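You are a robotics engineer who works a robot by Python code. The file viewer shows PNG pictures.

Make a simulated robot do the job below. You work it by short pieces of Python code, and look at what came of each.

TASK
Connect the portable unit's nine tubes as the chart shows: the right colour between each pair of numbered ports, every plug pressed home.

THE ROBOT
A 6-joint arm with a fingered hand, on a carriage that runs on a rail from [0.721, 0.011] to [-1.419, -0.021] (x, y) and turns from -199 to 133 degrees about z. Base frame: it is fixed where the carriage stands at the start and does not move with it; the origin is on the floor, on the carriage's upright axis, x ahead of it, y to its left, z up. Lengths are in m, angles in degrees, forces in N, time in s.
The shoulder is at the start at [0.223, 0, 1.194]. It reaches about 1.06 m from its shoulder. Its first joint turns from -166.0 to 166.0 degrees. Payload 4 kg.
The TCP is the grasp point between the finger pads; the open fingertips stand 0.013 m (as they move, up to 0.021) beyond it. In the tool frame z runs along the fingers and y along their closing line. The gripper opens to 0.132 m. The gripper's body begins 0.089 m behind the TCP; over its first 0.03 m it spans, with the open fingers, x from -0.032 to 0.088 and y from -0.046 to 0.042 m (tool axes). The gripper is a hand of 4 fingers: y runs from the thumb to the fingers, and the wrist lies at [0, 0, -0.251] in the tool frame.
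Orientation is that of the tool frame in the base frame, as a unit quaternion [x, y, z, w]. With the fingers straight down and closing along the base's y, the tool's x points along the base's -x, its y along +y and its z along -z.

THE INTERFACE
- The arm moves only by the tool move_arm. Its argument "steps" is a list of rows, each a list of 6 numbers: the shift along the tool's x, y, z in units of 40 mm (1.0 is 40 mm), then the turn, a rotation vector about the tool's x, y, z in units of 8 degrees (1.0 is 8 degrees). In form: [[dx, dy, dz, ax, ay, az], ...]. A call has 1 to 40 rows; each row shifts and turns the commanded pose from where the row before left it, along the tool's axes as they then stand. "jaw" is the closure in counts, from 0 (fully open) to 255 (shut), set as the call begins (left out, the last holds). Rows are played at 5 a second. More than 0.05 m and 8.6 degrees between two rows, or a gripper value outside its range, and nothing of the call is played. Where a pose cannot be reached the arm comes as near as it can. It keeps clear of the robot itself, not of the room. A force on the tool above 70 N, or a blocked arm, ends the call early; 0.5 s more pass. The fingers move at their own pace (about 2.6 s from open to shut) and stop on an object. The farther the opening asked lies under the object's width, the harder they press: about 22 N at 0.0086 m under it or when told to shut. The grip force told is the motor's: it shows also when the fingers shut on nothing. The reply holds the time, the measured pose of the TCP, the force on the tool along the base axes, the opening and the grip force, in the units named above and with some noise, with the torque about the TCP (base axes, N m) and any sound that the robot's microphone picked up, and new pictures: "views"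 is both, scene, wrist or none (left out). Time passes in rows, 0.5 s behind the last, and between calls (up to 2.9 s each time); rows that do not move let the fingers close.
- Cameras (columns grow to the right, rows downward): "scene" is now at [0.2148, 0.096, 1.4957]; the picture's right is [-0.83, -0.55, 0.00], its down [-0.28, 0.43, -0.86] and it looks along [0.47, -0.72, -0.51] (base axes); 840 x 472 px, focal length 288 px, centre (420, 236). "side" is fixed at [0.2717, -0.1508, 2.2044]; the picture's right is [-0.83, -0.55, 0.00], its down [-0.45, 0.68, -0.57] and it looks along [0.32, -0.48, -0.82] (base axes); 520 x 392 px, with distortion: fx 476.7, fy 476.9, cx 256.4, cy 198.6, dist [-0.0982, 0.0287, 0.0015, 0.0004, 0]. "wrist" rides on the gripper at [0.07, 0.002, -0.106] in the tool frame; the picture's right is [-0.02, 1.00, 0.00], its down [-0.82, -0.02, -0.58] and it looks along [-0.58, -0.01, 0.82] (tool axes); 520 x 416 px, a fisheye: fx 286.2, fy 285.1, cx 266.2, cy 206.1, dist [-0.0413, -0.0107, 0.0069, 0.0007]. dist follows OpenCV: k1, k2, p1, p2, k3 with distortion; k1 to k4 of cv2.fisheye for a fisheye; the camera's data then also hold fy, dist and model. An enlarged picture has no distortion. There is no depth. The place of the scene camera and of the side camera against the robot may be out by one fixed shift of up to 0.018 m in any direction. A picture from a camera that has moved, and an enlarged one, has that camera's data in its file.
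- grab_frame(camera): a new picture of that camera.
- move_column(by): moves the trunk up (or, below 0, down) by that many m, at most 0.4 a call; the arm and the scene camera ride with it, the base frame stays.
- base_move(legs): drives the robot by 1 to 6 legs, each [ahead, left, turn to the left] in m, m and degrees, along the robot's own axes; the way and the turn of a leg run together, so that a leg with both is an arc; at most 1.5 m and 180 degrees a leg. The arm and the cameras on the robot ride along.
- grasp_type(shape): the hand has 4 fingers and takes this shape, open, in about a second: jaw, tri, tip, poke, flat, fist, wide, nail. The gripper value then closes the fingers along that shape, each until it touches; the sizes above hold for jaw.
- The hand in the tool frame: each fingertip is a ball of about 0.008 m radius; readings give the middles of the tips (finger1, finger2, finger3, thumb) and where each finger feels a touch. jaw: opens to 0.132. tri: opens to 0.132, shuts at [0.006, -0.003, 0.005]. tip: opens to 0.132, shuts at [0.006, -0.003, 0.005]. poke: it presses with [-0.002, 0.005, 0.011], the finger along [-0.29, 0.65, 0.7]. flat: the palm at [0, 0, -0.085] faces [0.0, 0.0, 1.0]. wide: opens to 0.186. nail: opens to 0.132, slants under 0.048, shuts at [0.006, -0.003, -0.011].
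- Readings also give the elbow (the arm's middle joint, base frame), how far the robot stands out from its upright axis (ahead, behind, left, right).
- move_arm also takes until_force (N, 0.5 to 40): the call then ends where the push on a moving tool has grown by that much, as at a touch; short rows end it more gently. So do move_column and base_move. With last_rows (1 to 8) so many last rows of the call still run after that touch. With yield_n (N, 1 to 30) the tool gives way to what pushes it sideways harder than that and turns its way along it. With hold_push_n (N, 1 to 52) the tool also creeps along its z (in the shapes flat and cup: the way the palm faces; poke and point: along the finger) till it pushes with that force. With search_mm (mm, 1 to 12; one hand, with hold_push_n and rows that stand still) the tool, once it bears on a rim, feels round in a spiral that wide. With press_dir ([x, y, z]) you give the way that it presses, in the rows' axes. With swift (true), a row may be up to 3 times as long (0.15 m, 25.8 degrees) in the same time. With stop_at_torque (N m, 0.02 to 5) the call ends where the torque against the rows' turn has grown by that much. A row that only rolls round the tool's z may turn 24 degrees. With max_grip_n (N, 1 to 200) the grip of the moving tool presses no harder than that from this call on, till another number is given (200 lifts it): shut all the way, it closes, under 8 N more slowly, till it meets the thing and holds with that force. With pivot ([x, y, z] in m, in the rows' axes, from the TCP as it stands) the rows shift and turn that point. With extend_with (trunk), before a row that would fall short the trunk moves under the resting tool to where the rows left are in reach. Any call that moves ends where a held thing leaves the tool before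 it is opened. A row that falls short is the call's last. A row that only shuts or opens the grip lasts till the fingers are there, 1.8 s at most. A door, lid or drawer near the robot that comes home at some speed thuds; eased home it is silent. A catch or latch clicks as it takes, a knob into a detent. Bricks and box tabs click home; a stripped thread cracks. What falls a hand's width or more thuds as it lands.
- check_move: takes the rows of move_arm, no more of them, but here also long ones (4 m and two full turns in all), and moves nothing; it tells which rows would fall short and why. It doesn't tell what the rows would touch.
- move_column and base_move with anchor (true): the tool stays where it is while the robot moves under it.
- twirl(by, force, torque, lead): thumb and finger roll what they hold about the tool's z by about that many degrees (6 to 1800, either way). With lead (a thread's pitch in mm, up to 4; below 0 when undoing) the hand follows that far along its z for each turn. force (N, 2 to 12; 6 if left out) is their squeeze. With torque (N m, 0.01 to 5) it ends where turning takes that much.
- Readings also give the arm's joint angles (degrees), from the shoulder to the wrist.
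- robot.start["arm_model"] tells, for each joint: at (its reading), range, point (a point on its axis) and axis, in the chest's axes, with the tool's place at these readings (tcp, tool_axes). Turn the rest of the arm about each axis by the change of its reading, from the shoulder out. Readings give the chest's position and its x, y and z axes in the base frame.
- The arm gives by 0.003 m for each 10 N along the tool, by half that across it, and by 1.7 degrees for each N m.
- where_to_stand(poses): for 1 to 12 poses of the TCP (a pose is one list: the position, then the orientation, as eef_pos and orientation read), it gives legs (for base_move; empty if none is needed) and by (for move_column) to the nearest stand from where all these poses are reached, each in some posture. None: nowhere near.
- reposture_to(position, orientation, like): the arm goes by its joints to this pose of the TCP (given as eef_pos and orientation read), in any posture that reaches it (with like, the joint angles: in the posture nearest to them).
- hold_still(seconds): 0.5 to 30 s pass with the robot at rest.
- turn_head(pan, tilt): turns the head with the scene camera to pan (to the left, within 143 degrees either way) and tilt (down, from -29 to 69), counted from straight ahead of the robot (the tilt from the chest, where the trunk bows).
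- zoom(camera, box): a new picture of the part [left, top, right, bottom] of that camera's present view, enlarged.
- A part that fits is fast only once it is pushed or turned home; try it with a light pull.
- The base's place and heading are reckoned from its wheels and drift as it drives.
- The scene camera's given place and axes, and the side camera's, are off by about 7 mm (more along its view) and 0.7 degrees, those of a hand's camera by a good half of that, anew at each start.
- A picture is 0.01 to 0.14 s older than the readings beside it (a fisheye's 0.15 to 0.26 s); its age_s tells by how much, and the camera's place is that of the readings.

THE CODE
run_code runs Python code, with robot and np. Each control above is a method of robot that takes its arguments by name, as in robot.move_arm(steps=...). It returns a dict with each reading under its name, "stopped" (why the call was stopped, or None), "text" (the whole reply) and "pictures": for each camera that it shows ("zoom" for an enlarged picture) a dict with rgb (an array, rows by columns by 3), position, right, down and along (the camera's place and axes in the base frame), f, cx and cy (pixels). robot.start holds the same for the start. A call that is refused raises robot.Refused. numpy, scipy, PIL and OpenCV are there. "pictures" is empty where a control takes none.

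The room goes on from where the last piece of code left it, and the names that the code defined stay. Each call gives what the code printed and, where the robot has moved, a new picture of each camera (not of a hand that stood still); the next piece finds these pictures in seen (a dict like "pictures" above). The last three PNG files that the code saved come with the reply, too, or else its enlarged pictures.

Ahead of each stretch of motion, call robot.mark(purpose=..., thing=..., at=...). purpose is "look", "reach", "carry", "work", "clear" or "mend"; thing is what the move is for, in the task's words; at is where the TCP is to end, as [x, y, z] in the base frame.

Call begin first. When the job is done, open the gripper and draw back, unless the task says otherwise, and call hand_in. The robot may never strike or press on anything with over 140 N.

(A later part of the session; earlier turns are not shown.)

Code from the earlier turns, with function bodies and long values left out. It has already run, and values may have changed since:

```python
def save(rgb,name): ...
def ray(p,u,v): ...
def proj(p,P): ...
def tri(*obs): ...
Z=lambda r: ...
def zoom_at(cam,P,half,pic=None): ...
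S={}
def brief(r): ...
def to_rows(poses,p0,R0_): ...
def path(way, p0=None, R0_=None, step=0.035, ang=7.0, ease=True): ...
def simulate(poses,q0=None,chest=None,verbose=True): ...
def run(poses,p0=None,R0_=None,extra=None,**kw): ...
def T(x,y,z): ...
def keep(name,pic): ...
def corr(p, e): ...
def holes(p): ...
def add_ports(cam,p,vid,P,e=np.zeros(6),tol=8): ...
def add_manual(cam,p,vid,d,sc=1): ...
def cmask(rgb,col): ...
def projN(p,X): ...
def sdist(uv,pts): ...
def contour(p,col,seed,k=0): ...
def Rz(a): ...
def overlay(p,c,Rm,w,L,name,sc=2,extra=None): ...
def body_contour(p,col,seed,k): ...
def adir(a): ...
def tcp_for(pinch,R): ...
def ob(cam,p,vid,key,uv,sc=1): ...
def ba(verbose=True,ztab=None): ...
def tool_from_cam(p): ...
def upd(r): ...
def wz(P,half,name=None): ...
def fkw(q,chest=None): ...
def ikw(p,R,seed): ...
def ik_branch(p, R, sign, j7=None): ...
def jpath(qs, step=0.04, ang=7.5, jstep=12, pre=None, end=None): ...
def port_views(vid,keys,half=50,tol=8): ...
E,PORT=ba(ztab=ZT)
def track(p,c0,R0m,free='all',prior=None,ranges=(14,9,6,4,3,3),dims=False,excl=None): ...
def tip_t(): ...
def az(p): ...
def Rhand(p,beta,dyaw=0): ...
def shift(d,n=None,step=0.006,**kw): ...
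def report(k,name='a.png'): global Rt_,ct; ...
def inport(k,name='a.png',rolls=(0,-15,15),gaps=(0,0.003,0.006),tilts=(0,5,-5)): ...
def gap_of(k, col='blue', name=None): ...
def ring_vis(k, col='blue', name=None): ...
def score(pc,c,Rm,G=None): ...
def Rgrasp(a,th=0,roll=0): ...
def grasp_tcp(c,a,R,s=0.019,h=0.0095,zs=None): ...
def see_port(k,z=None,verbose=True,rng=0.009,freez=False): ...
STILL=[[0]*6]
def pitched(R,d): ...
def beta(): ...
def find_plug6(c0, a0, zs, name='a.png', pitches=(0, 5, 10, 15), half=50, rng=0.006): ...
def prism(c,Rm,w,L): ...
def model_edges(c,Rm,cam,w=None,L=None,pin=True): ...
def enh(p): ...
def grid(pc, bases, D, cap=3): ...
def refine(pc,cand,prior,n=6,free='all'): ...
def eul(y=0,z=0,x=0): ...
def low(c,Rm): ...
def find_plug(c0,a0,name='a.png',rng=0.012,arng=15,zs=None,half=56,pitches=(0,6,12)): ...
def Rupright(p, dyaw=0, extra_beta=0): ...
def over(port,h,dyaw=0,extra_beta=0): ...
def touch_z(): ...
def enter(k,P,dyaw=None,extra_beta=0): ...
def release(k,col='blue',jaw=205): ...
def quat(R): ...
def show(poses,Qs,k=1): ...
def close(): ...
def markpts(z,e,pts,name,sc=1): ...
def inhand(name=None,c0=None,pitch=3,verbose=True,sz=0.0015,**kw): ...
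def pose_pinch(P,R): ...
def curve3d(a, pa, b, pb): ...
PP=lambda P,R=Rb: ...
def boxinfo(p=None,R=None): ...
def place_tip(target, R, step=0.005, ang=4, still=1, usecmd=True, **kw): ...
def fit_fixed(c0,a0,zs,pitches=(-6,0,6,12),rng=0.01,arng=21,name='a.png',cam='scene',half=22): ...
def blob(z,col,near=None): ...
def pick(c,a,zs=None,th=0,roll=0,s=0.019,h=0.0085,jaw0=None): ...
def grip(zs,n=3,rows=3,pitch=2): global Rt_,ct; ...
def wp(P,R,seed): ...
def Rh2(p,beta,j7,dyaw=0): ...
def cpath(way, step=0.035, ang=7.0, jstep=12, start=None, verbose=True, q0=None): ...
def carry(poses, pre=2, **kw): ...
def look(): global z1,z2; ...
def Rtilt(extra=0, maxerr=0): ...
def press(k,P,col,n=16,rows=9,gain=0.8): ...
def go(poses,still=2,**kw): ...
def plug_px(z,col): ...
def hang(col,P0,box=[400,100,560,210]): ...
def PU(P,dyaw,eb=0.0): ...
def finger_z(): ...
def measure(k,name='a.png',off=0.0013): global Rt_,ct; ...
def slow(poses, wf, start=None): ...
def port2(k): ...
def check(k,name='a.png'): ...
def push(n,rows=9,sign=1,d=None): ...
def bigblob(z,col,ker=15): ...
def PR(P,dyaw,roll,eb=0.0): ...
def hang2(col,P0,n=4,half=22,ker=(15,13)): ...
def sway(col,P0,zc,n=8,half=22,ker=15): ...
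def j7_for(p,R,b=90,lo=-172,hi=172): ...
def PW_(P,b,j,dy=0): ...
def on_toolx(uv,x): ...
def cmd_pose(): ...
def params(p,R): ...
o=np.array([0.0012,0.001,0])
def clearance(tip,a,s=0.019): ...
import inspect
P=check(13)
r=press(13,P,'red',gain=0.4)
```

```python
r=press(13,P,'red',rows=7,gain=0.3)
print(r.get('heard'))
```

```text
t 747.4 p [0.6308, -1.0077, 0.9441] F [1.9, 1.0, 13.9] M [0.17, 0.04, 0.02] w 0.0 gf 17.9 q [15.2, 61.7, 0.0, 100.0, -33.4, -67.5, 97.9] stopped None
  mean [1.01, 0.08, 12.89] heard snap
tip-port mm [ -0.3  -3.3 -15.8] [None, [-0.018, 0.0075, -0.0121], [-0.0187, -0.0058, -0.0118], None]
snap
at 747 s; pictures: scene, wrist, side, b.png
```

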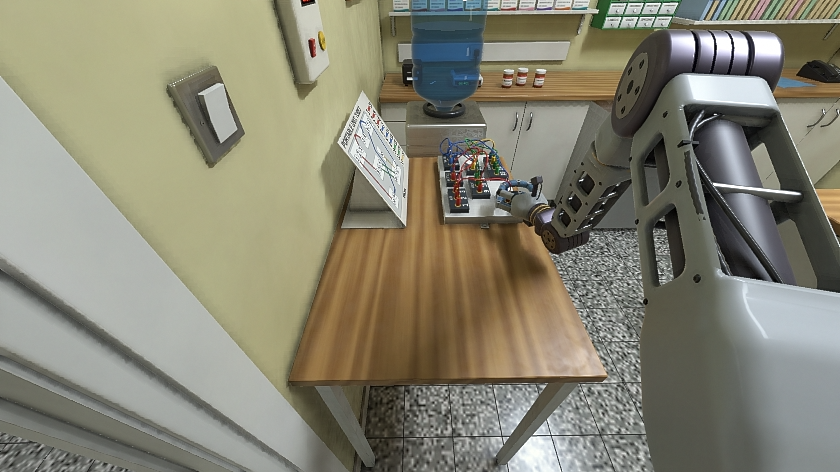

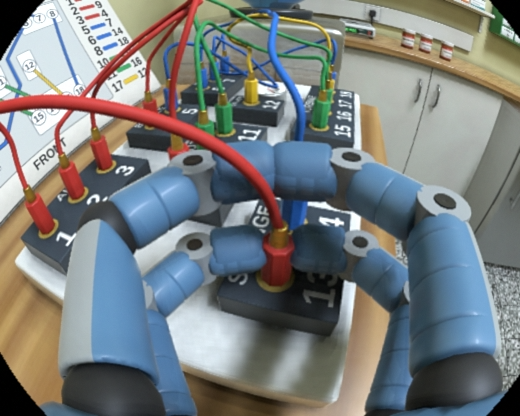

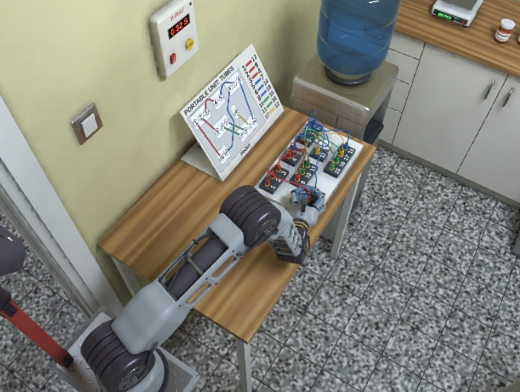

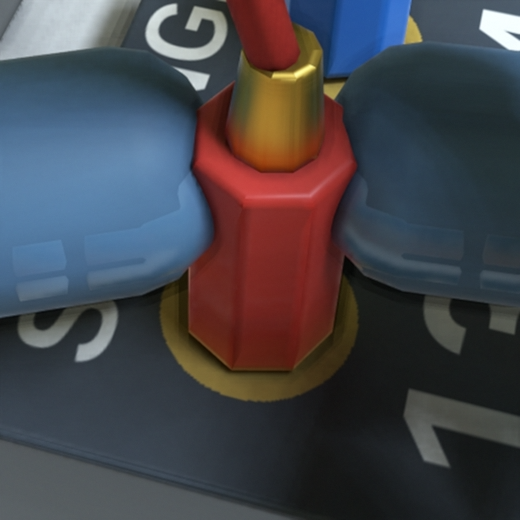

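```python
release(13,'red',jaw=205)
save(wz(PORT[14]+[0,0,0.008],36)['rgb'],'b.png')
```

```text
spring mm [-0.4 -2.4  6.7]
t 747.8 p [0.6318, -1.0095, 0.9444] F [1.3, 0.4, 5.9] M [0.11, 0.0, -0.02] w 0.0 gf 18.0 q [15.2, 61.5, 0.0, 100.1, -33.4, -67.2, 98.1] stopped None
  moved mm [-0.6  1.4  1.5] asked [-0.2 -1.2  5.2]
t 749.7 p [0.632, -1.0094, 0.9445] F [-0.2, 0.2, 0.0] M [-0.02, 0.01, -0.01] w 0.0259 gf 0.1 q [15.2, 61.5, 0.0, 100.2, -33.4, -67.2, 98.1] stopped None
heard None
ring showing mm 3.33 [2.9 3.2 3.3 3.4 3.3 3.  3.8]
at 750 s; pictures: scene, wrist, side, a.png, b.png
```

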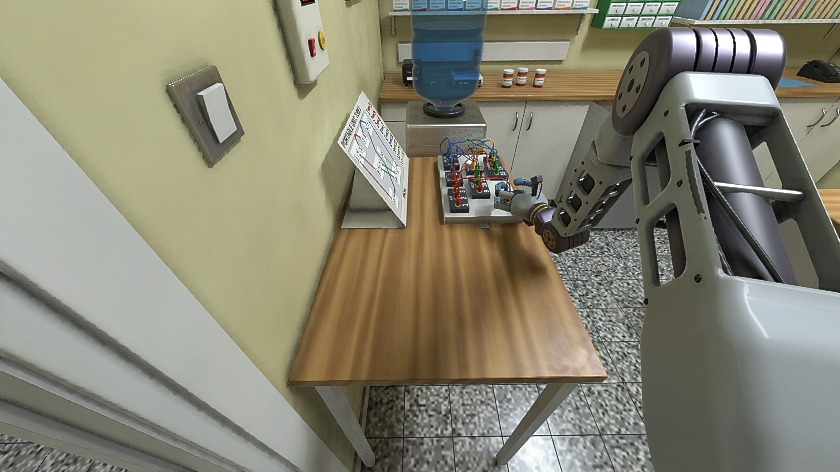

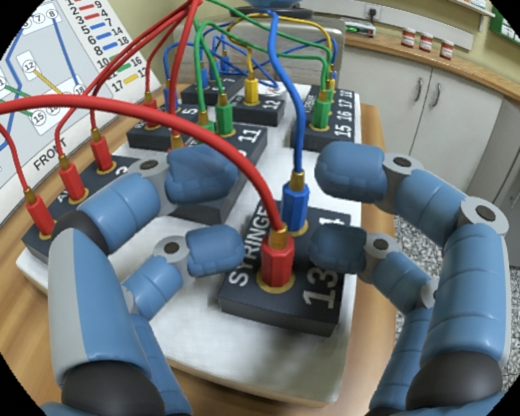

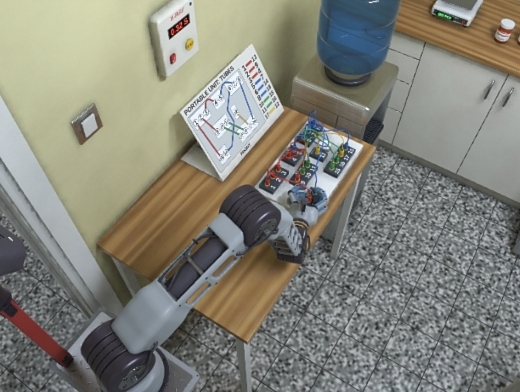

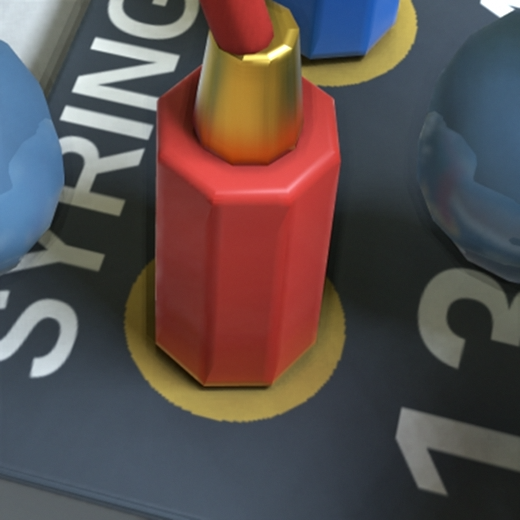

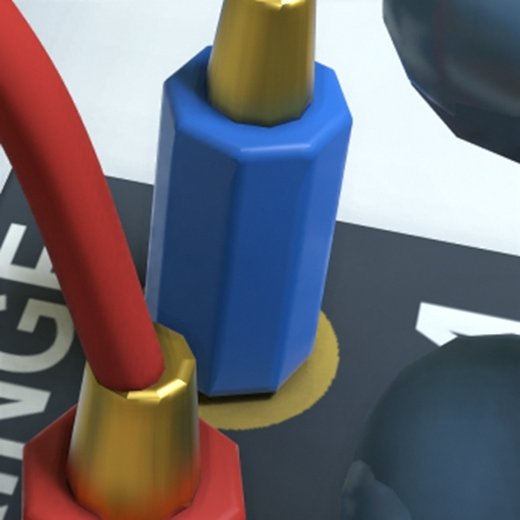

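```python
Pm=np.array([0.665,-0.985,0.97])
zs_=zoom_at('scene',Pm,26);save(zs_['rgb'],'a.png')
zd_=zoom_at('side',Pm,30);save(zd_['rgb'],'b.png')
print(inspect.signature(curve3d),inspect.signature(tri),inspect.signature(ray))
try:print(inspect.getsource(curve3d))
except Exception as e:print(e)
print(S['r']['fingertips'],S['r'].get('touch'));print([T(*f).round(3) for f in S['r']['fingertips']])
```

```text
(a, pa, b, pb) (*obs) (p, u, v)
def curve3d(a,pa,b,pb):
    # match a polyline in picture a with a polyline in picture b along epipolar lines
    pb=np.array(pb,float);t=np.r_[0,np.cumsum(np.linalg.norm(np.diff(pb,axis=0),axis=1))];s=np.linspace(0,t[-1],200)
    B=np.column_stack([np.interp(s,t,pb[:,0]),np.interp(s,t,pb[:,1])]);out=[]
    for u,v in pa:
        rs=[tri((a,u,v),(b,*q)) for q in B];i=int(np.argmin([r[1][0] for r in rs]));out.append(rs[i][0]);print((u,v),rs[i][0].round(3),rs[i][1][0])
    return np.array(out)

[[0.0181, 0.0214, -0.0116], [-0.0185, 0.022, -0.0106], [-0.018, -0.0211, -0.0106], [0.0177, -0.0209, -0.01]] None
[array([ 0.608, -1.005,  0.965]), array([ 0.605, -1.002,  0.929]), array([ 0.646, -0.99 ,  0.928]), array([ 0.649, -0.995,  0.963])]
at 750 s; pictures: a.png, b.png
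```

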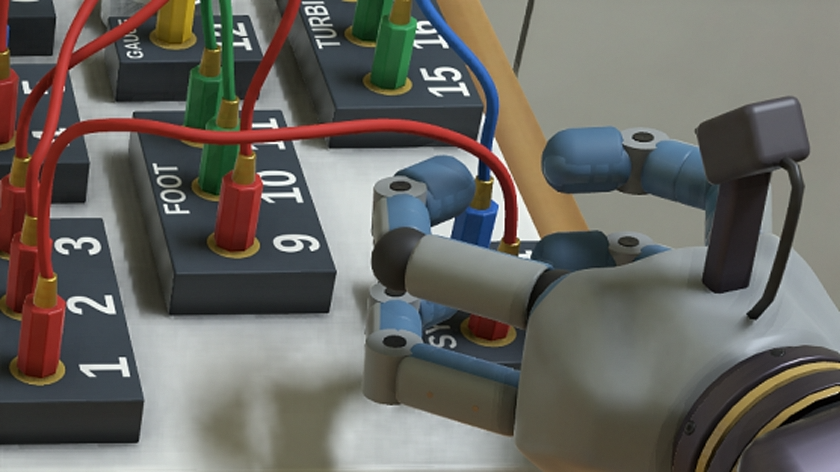

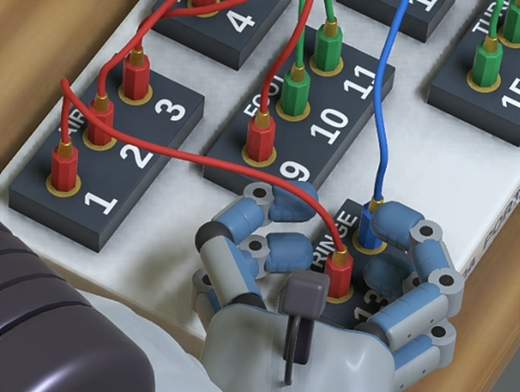

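```python
A_=corr(zs_,E['scene']);B_=corr(zd_,E['side'])
C3=curve3d(A_,[(510,240),(508,185),(490,155),(460,137),(420,127),(350,128),(250,135)],B_,[(341,252),(335,228),(320,207),(295,187),(260,173),(200,160),(130,148)])+o
print(C3.round(3));print(((C3-S['p'])@S['R']).round(3))
```

```text
(510, 240) [ 0.626 -0.995  0.945] 0.0
(508, 185) [ 0.632 -0.992  0.968] 0.0001
(490, 155) [ 0.641 -0.988  0.981] 0.0001
(460, 137) [ 0.653 -0.985  0.99 ] 0.0
(420, 127) [ 0.669 -0.977  0.998] 0.0001
(350, 128) [ 0.694 -0.96   1.008] 0.0
(250, 135) [ 0.725 -0.949  1.01 ] 0.0022
[[ 0.628 -0.994  0.945]
 [ 0.634 -0.991  0.968]
 [ 0.643 -0.987  0.981]
 [ 0.654 -0.984  0.99 ]
 [ 0.67  -0.976  0.998]
 [ 0.696 -0.959  1.008]
 [ 0.726 -0.948  1.01 ]]
[[-0.002 -0.002 -0.014]
 [ 0.021 -0.008 -0.019]
 [ 0.034 -0.017 -0.021]
 [ 0.043 -0.029 -0.022]
 [ 0.052 -0.046 -0.027]
 [ 0.061 -0.075 -0.037]
 [ 0.064 -0.107 -0.04 ]]
at 750 s; pictures: none, as the robot has not moved
```

```python
from PIL import Image,ImageDraw
def sheet(cam,ks,name,half,n=5,sz=260):
    rows=int(np.ceil(len(ks)/n));im=Image.new('RGB',(n*sz,rows*sz))
    for i,k in enumerate(ks):
        P_=PORT[k]+[0.0015,0,0.008]
        try:
            z=wz(P_,half) if cam=='wrist' else zoom_at(cam,P_,half)
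        except Exception as e:
            print(k,e);continue
        a=z['rgb'];h,w=a.shape[:2];m=min(h,w);a=a[(h-m)//2:(h+m)//2,(w-m)//2:(w+m)//2]
        t=Image.fromarray(a).resize((sz,sz),Image.LANCZOS);ImageDraw.Draw(t).text((4,4),str(k),fill=(255,255,0));im.paste(t,((i%n)*sz,(i//n)*sz))
    im.save(name)
sheet('wrist',[1,2,3,4,10,11,12,15,16,6],'a.png',22)
```

```text
at 750 s; pictures: a.png
```

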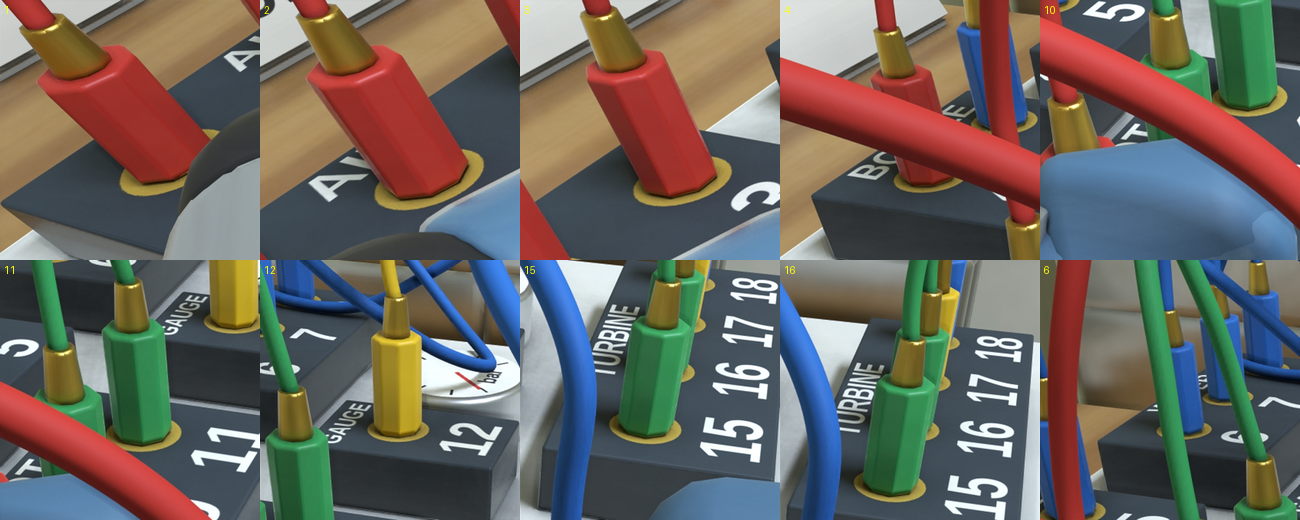

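```python
b0,j0_,dy0=params(S['p'],S['R']);print(b0,j0_,dy0)
way=[(T(0,0,-0.045),S['R']),
 (T(0.012,0,-0.10),S['R']),
 (np.array([0.592,-0.86,1.02]),12,90,23)]
ps,Qs=cpath(way,step=0.03,ang=7.0)
for (p,R),q in zip(ps,Qs):print(p.round(3),np.round(q,0))
t=robot.check_move(steps=to_rows(ps,S['p'],S['R'])[:40])['text'];print(t)
if t.startswith('every row'):
    robot.mark(purpose='clear',thing='the portable unit with its nine tubes connected',at=[float(v) for v in ps[-1][0]])
    r=go(ps,jaw=0,still=2);print(r.get('heard'),r.get('touch'))
    z1=Z(robot.zoom(camera='scene',box=[410,130,560,230]));save(z1['rgb'],'b.png')
    z2=Z(robot.zoom(camera='side',box=[250,110,375,225]));save(z2['rgb'],'c.png')
```

```text
7.266231462667654 88.0339303495198 21.252836792326406
n 8 ok True err 0.0 
 min [ 15.  43. 100. -38. -76.  93.] max [ 24.  62. 128. -33. -67.  98.] maxstep [2. 4. 5. 2. 3. 1.] end [ 24.  43. 128. -38. -71.  95.]
[ 0.628 -1.     0.946] [ 16.  61. 102. -34. -68.  97.]
[ 0.622 -0.98   0.948] [ 17.  60. 105. -34. -70.  96.]
[ 0.614 -0.952  0.954] [ 19.  58. 110. -36. -73.  95.]
[ 0.606 -0.926  0.964] [ 21.  56. 115. -38. -75.  94.]
[ 0.6   -0.901  0.978] [ 22.  53. 119. -38. -76.  93.]
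[ 0.595 -0.879  0.998] [ 23.  48. 124. -38. -75.  94.]
[ 0.593 -0.865  1.013] [ 24.  45. 127. -38. -72.  95.]
[ 0.592 -0.86   1.02 ] [ 24.  43. 128. -38. -71.  95.]
every row is in reach
fingertips at the last pose, as now bent (base frame): [[0.57, -0.858, 1.037], [0.569, -0.851, 1.002], [0.61, -0.841, 1.002], [0.612, -0.85, 1.037]]
t 751.8 p [0.5902, -0.8602, 1.0171] F [-0.4, -0.5, 0.2] M [-0.02, 0.0, 0.0] w 0.1312 gf 0.0 q [23.9, 43.1, 0.0, 128.2, -37.9, -71.0, 95.3] stopped None
  miss mm [ 0.2 -0.2 -2.1] deg [0.07 0.05 0.04]
None None
at 752 s; pictures: scene, wrist, side, b.png, c.png
```

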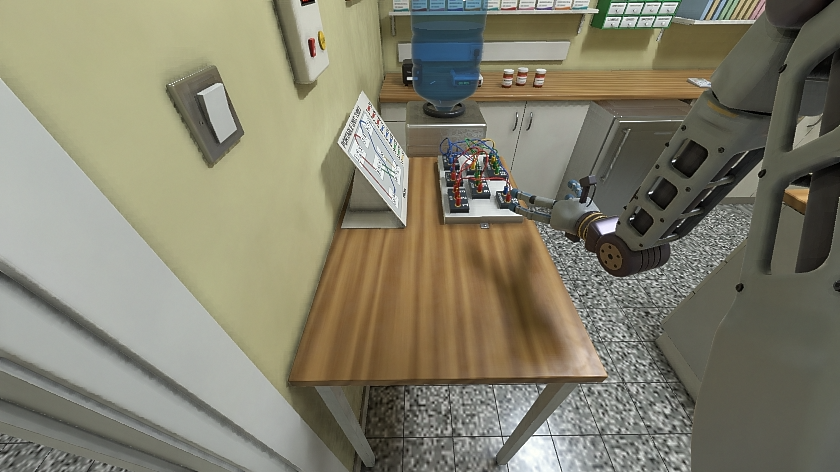

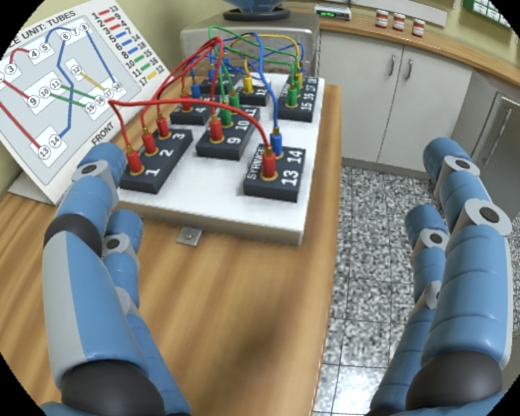

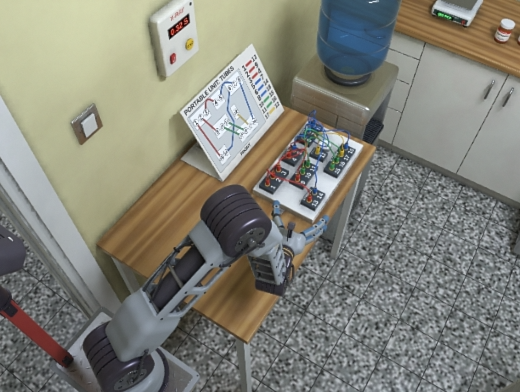

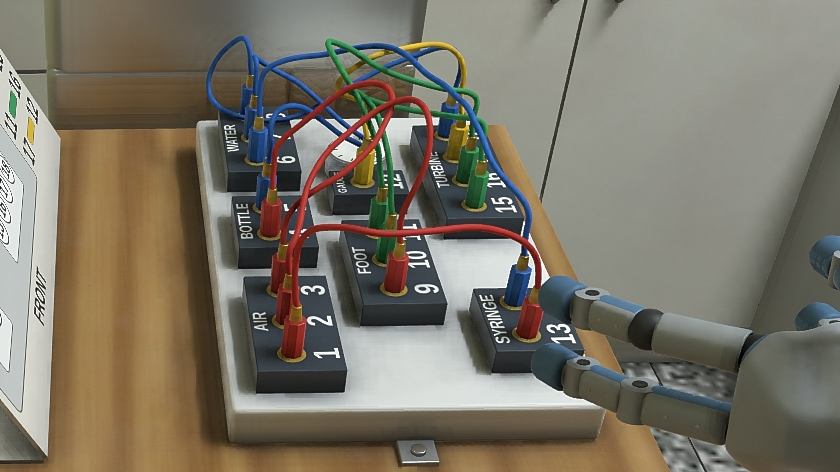

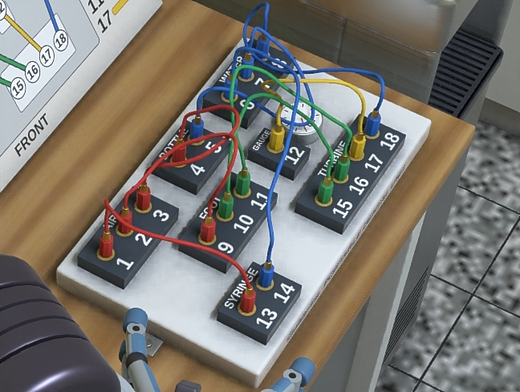

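```python
ks=list(range(1,19))
sheet('wrist',ks,'a.png',16,n=6,sz=250)
sheet('scene',ks,'b.png',8,n=6,sz=250)
sheet('side',ks,'c.png',9,n=6,sz=250)
```

```text
at 752 s; pictures: a.png, b.png, c.png
```

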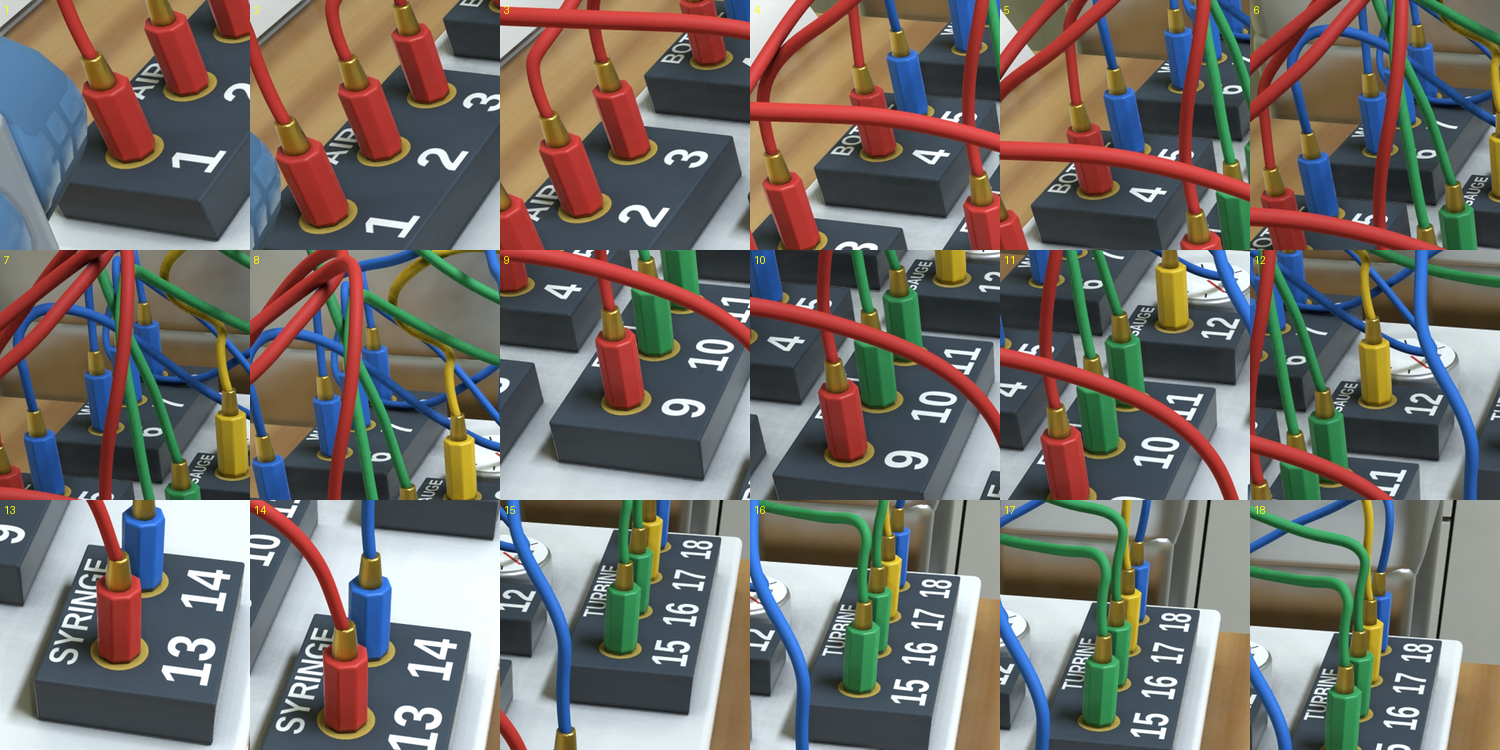

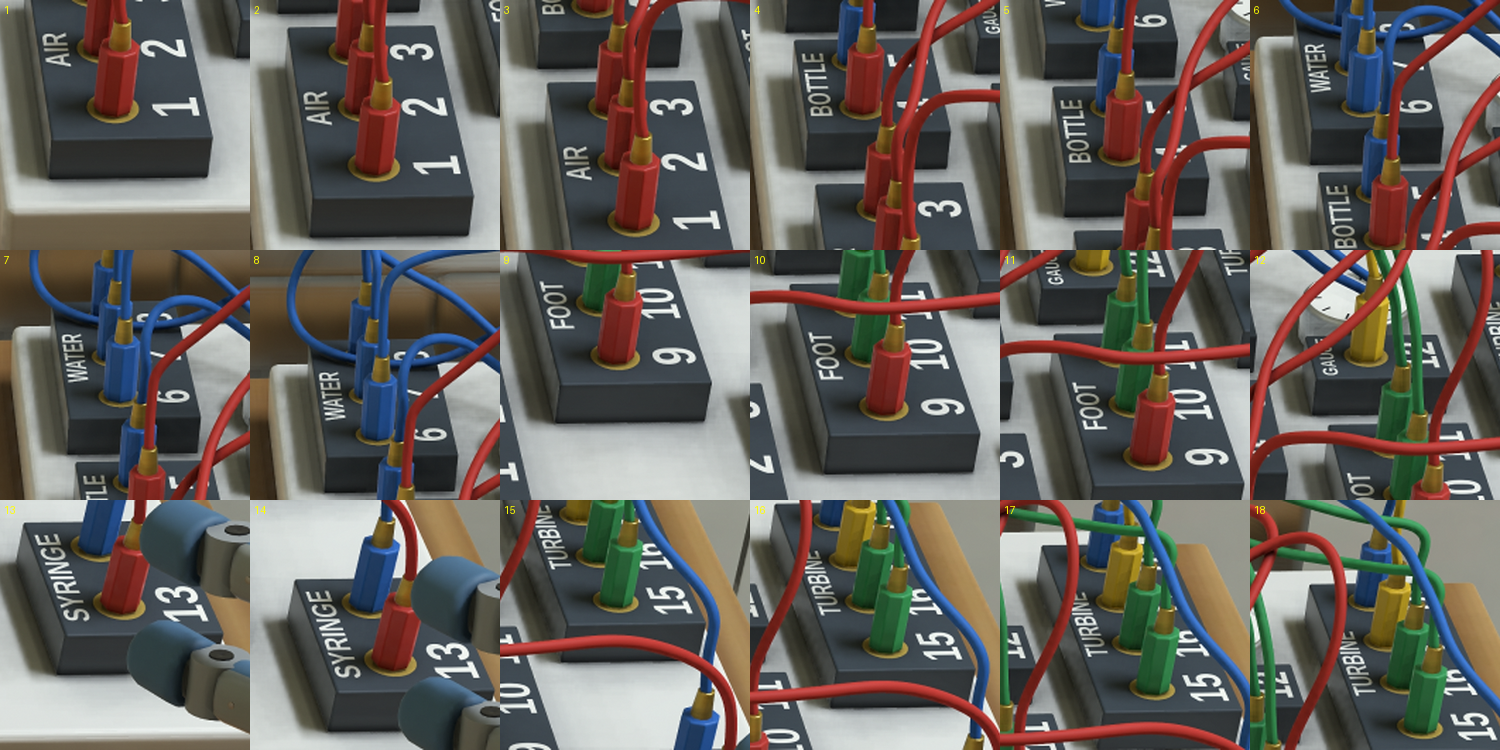

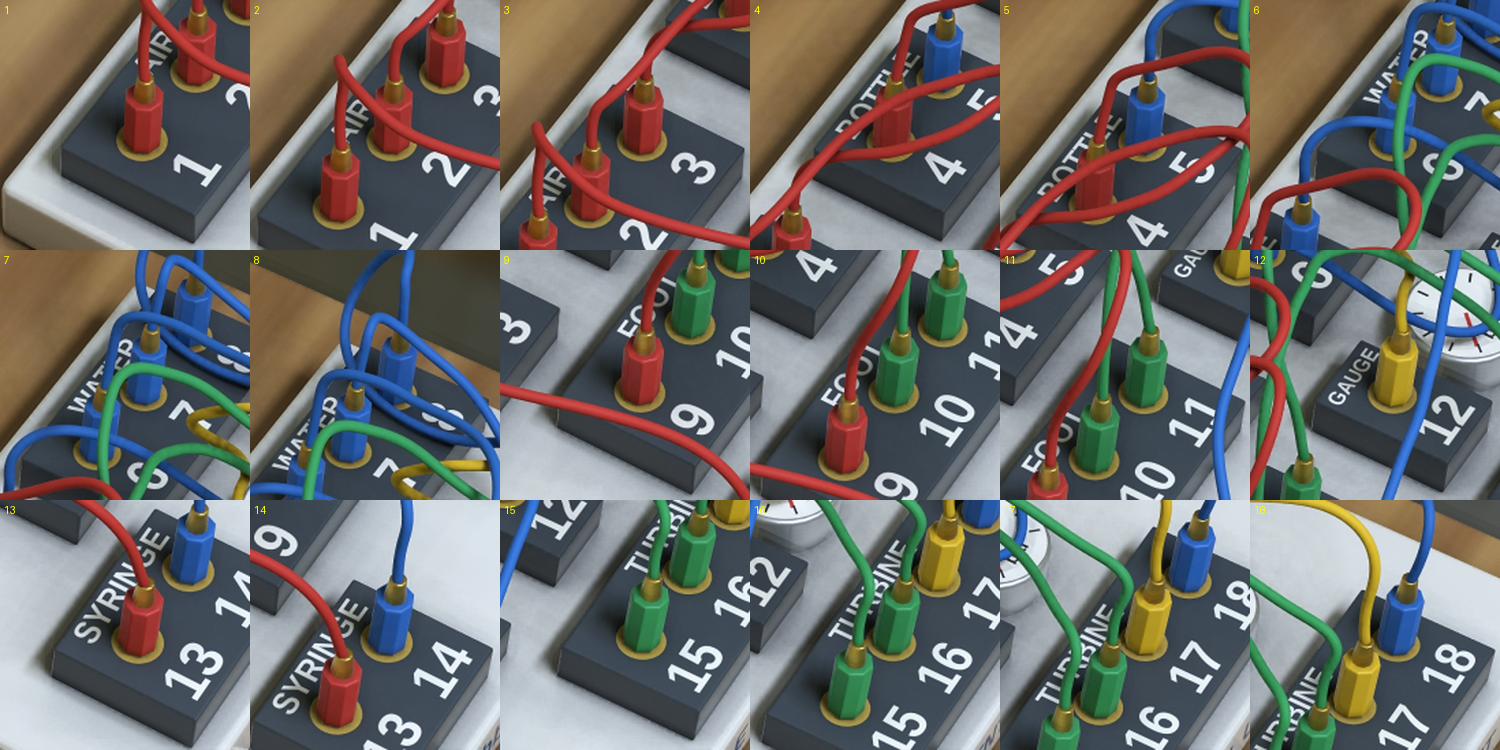

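```python
Pw=(PORT[7]+[0.0015,0,0.018])
za=zoom_at('scene',Pw,14);zb=zoom_at('side',Pw,20)
def mk(z,key,name,sc=2):
    im=Image.fromarray(z['rgb']).resize((z['rgb'].shape[1]*sc,z['rgb'].shape[0]*sc),Image.LANCZOS);d=ImageDraw.Draw(im);zc=corr(z,E[key])
    for k in (6,7,8):
        for h in (0.025,0.035):
            u,v=proj(zc,PORT[k]+[0,0,h])[:2];d.ellipse([u*sc-2,v*sc-2,u*sc+2,v*sc+2],fill=(255,0,255))
    im.save(name)
mk(za,'scene','a.png');mk(zb,'side','b.png')
zc_=Z(robot.zoom(camera='side',box=[175,40,295,180]));save(zc_['rgb'],'c.png')
```

```text
at 752 s; pictures: a.png, b.png, c.png
```

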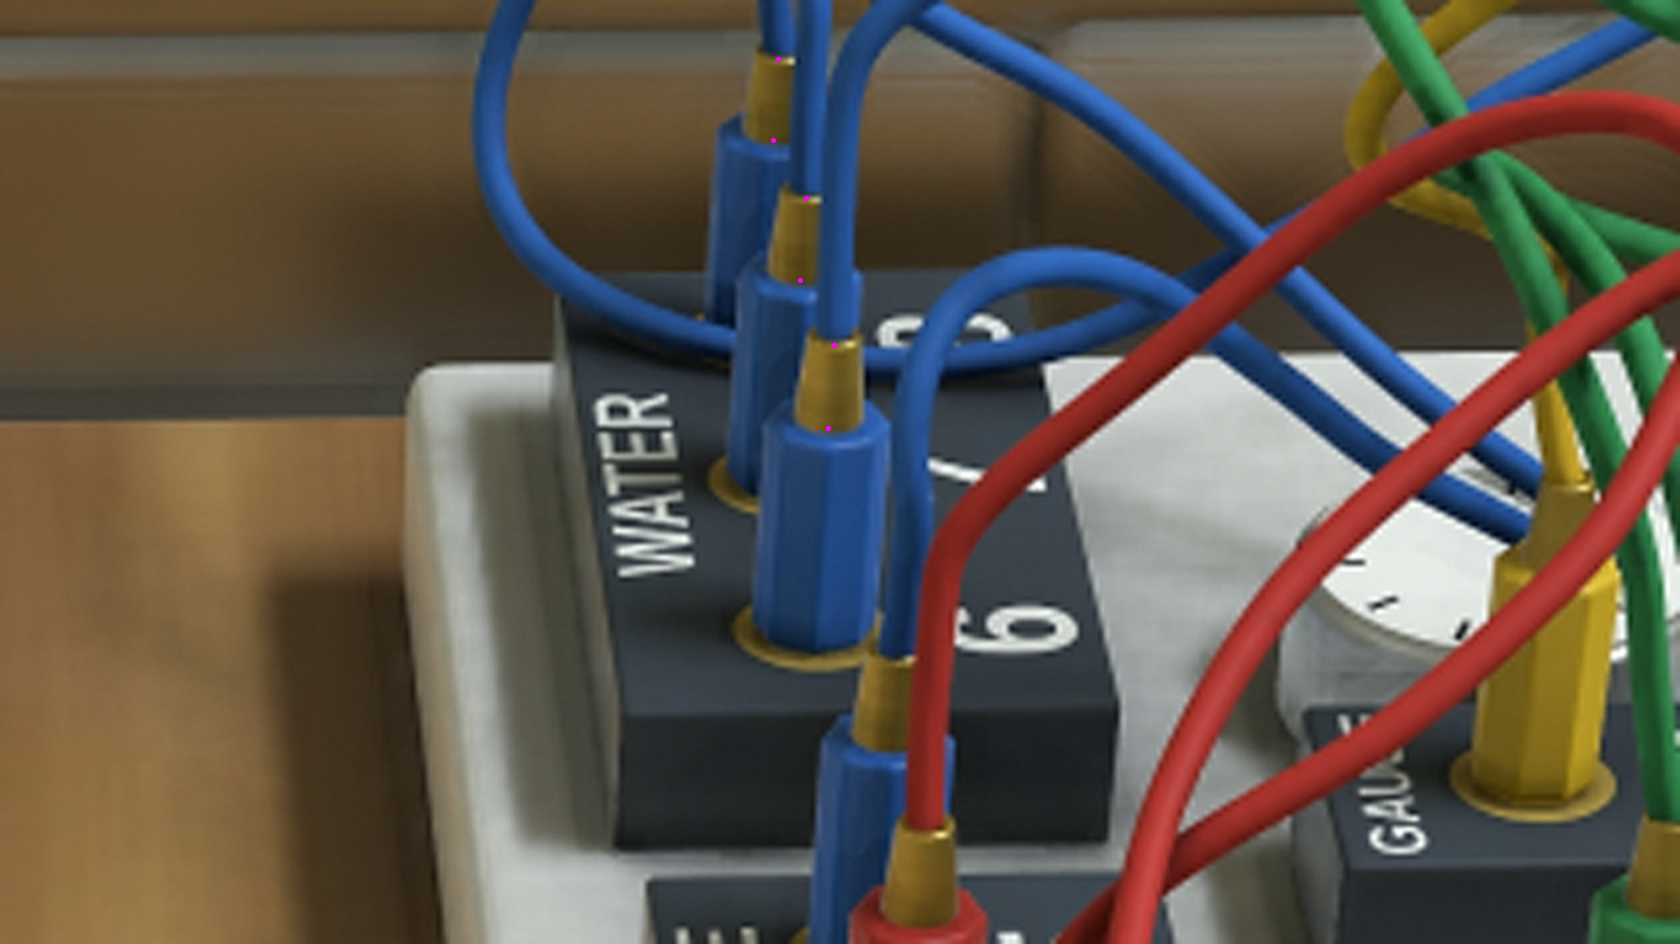

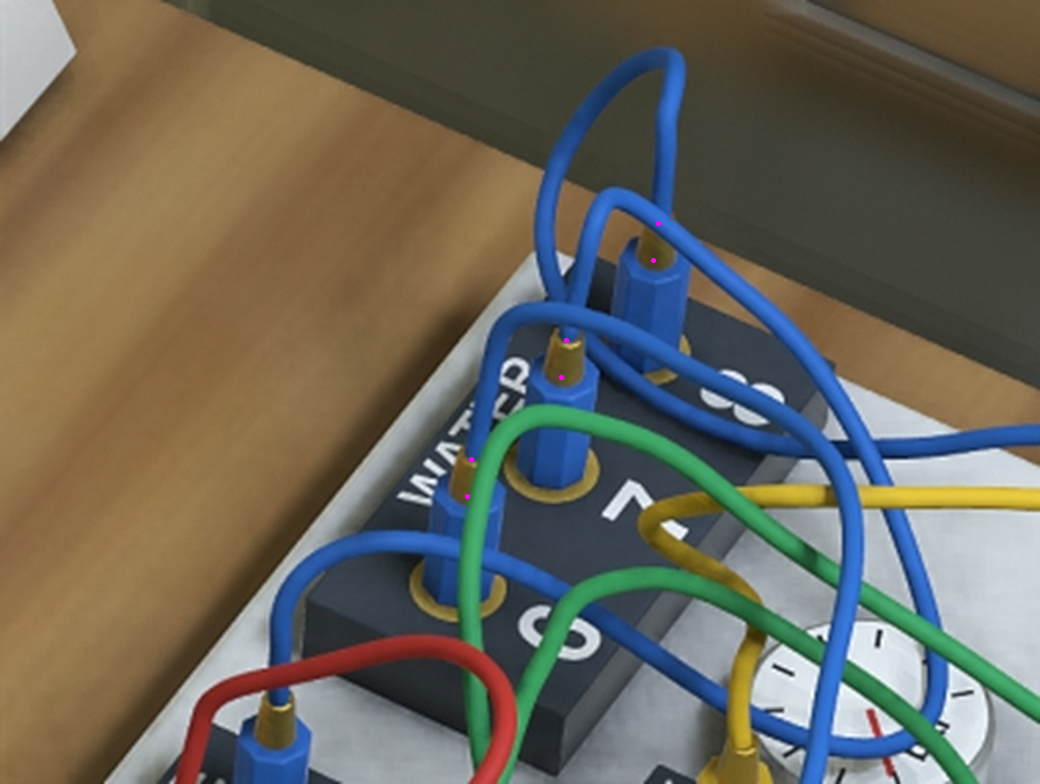

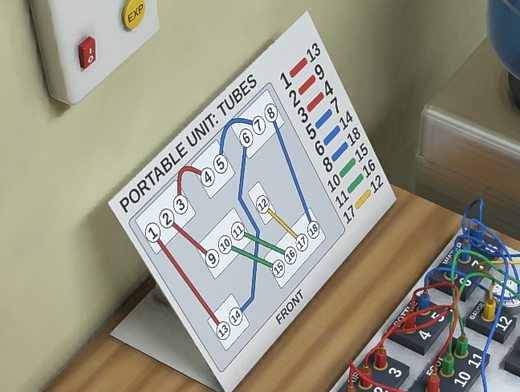

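Request:
hand_in()

```text
Handed in.
```

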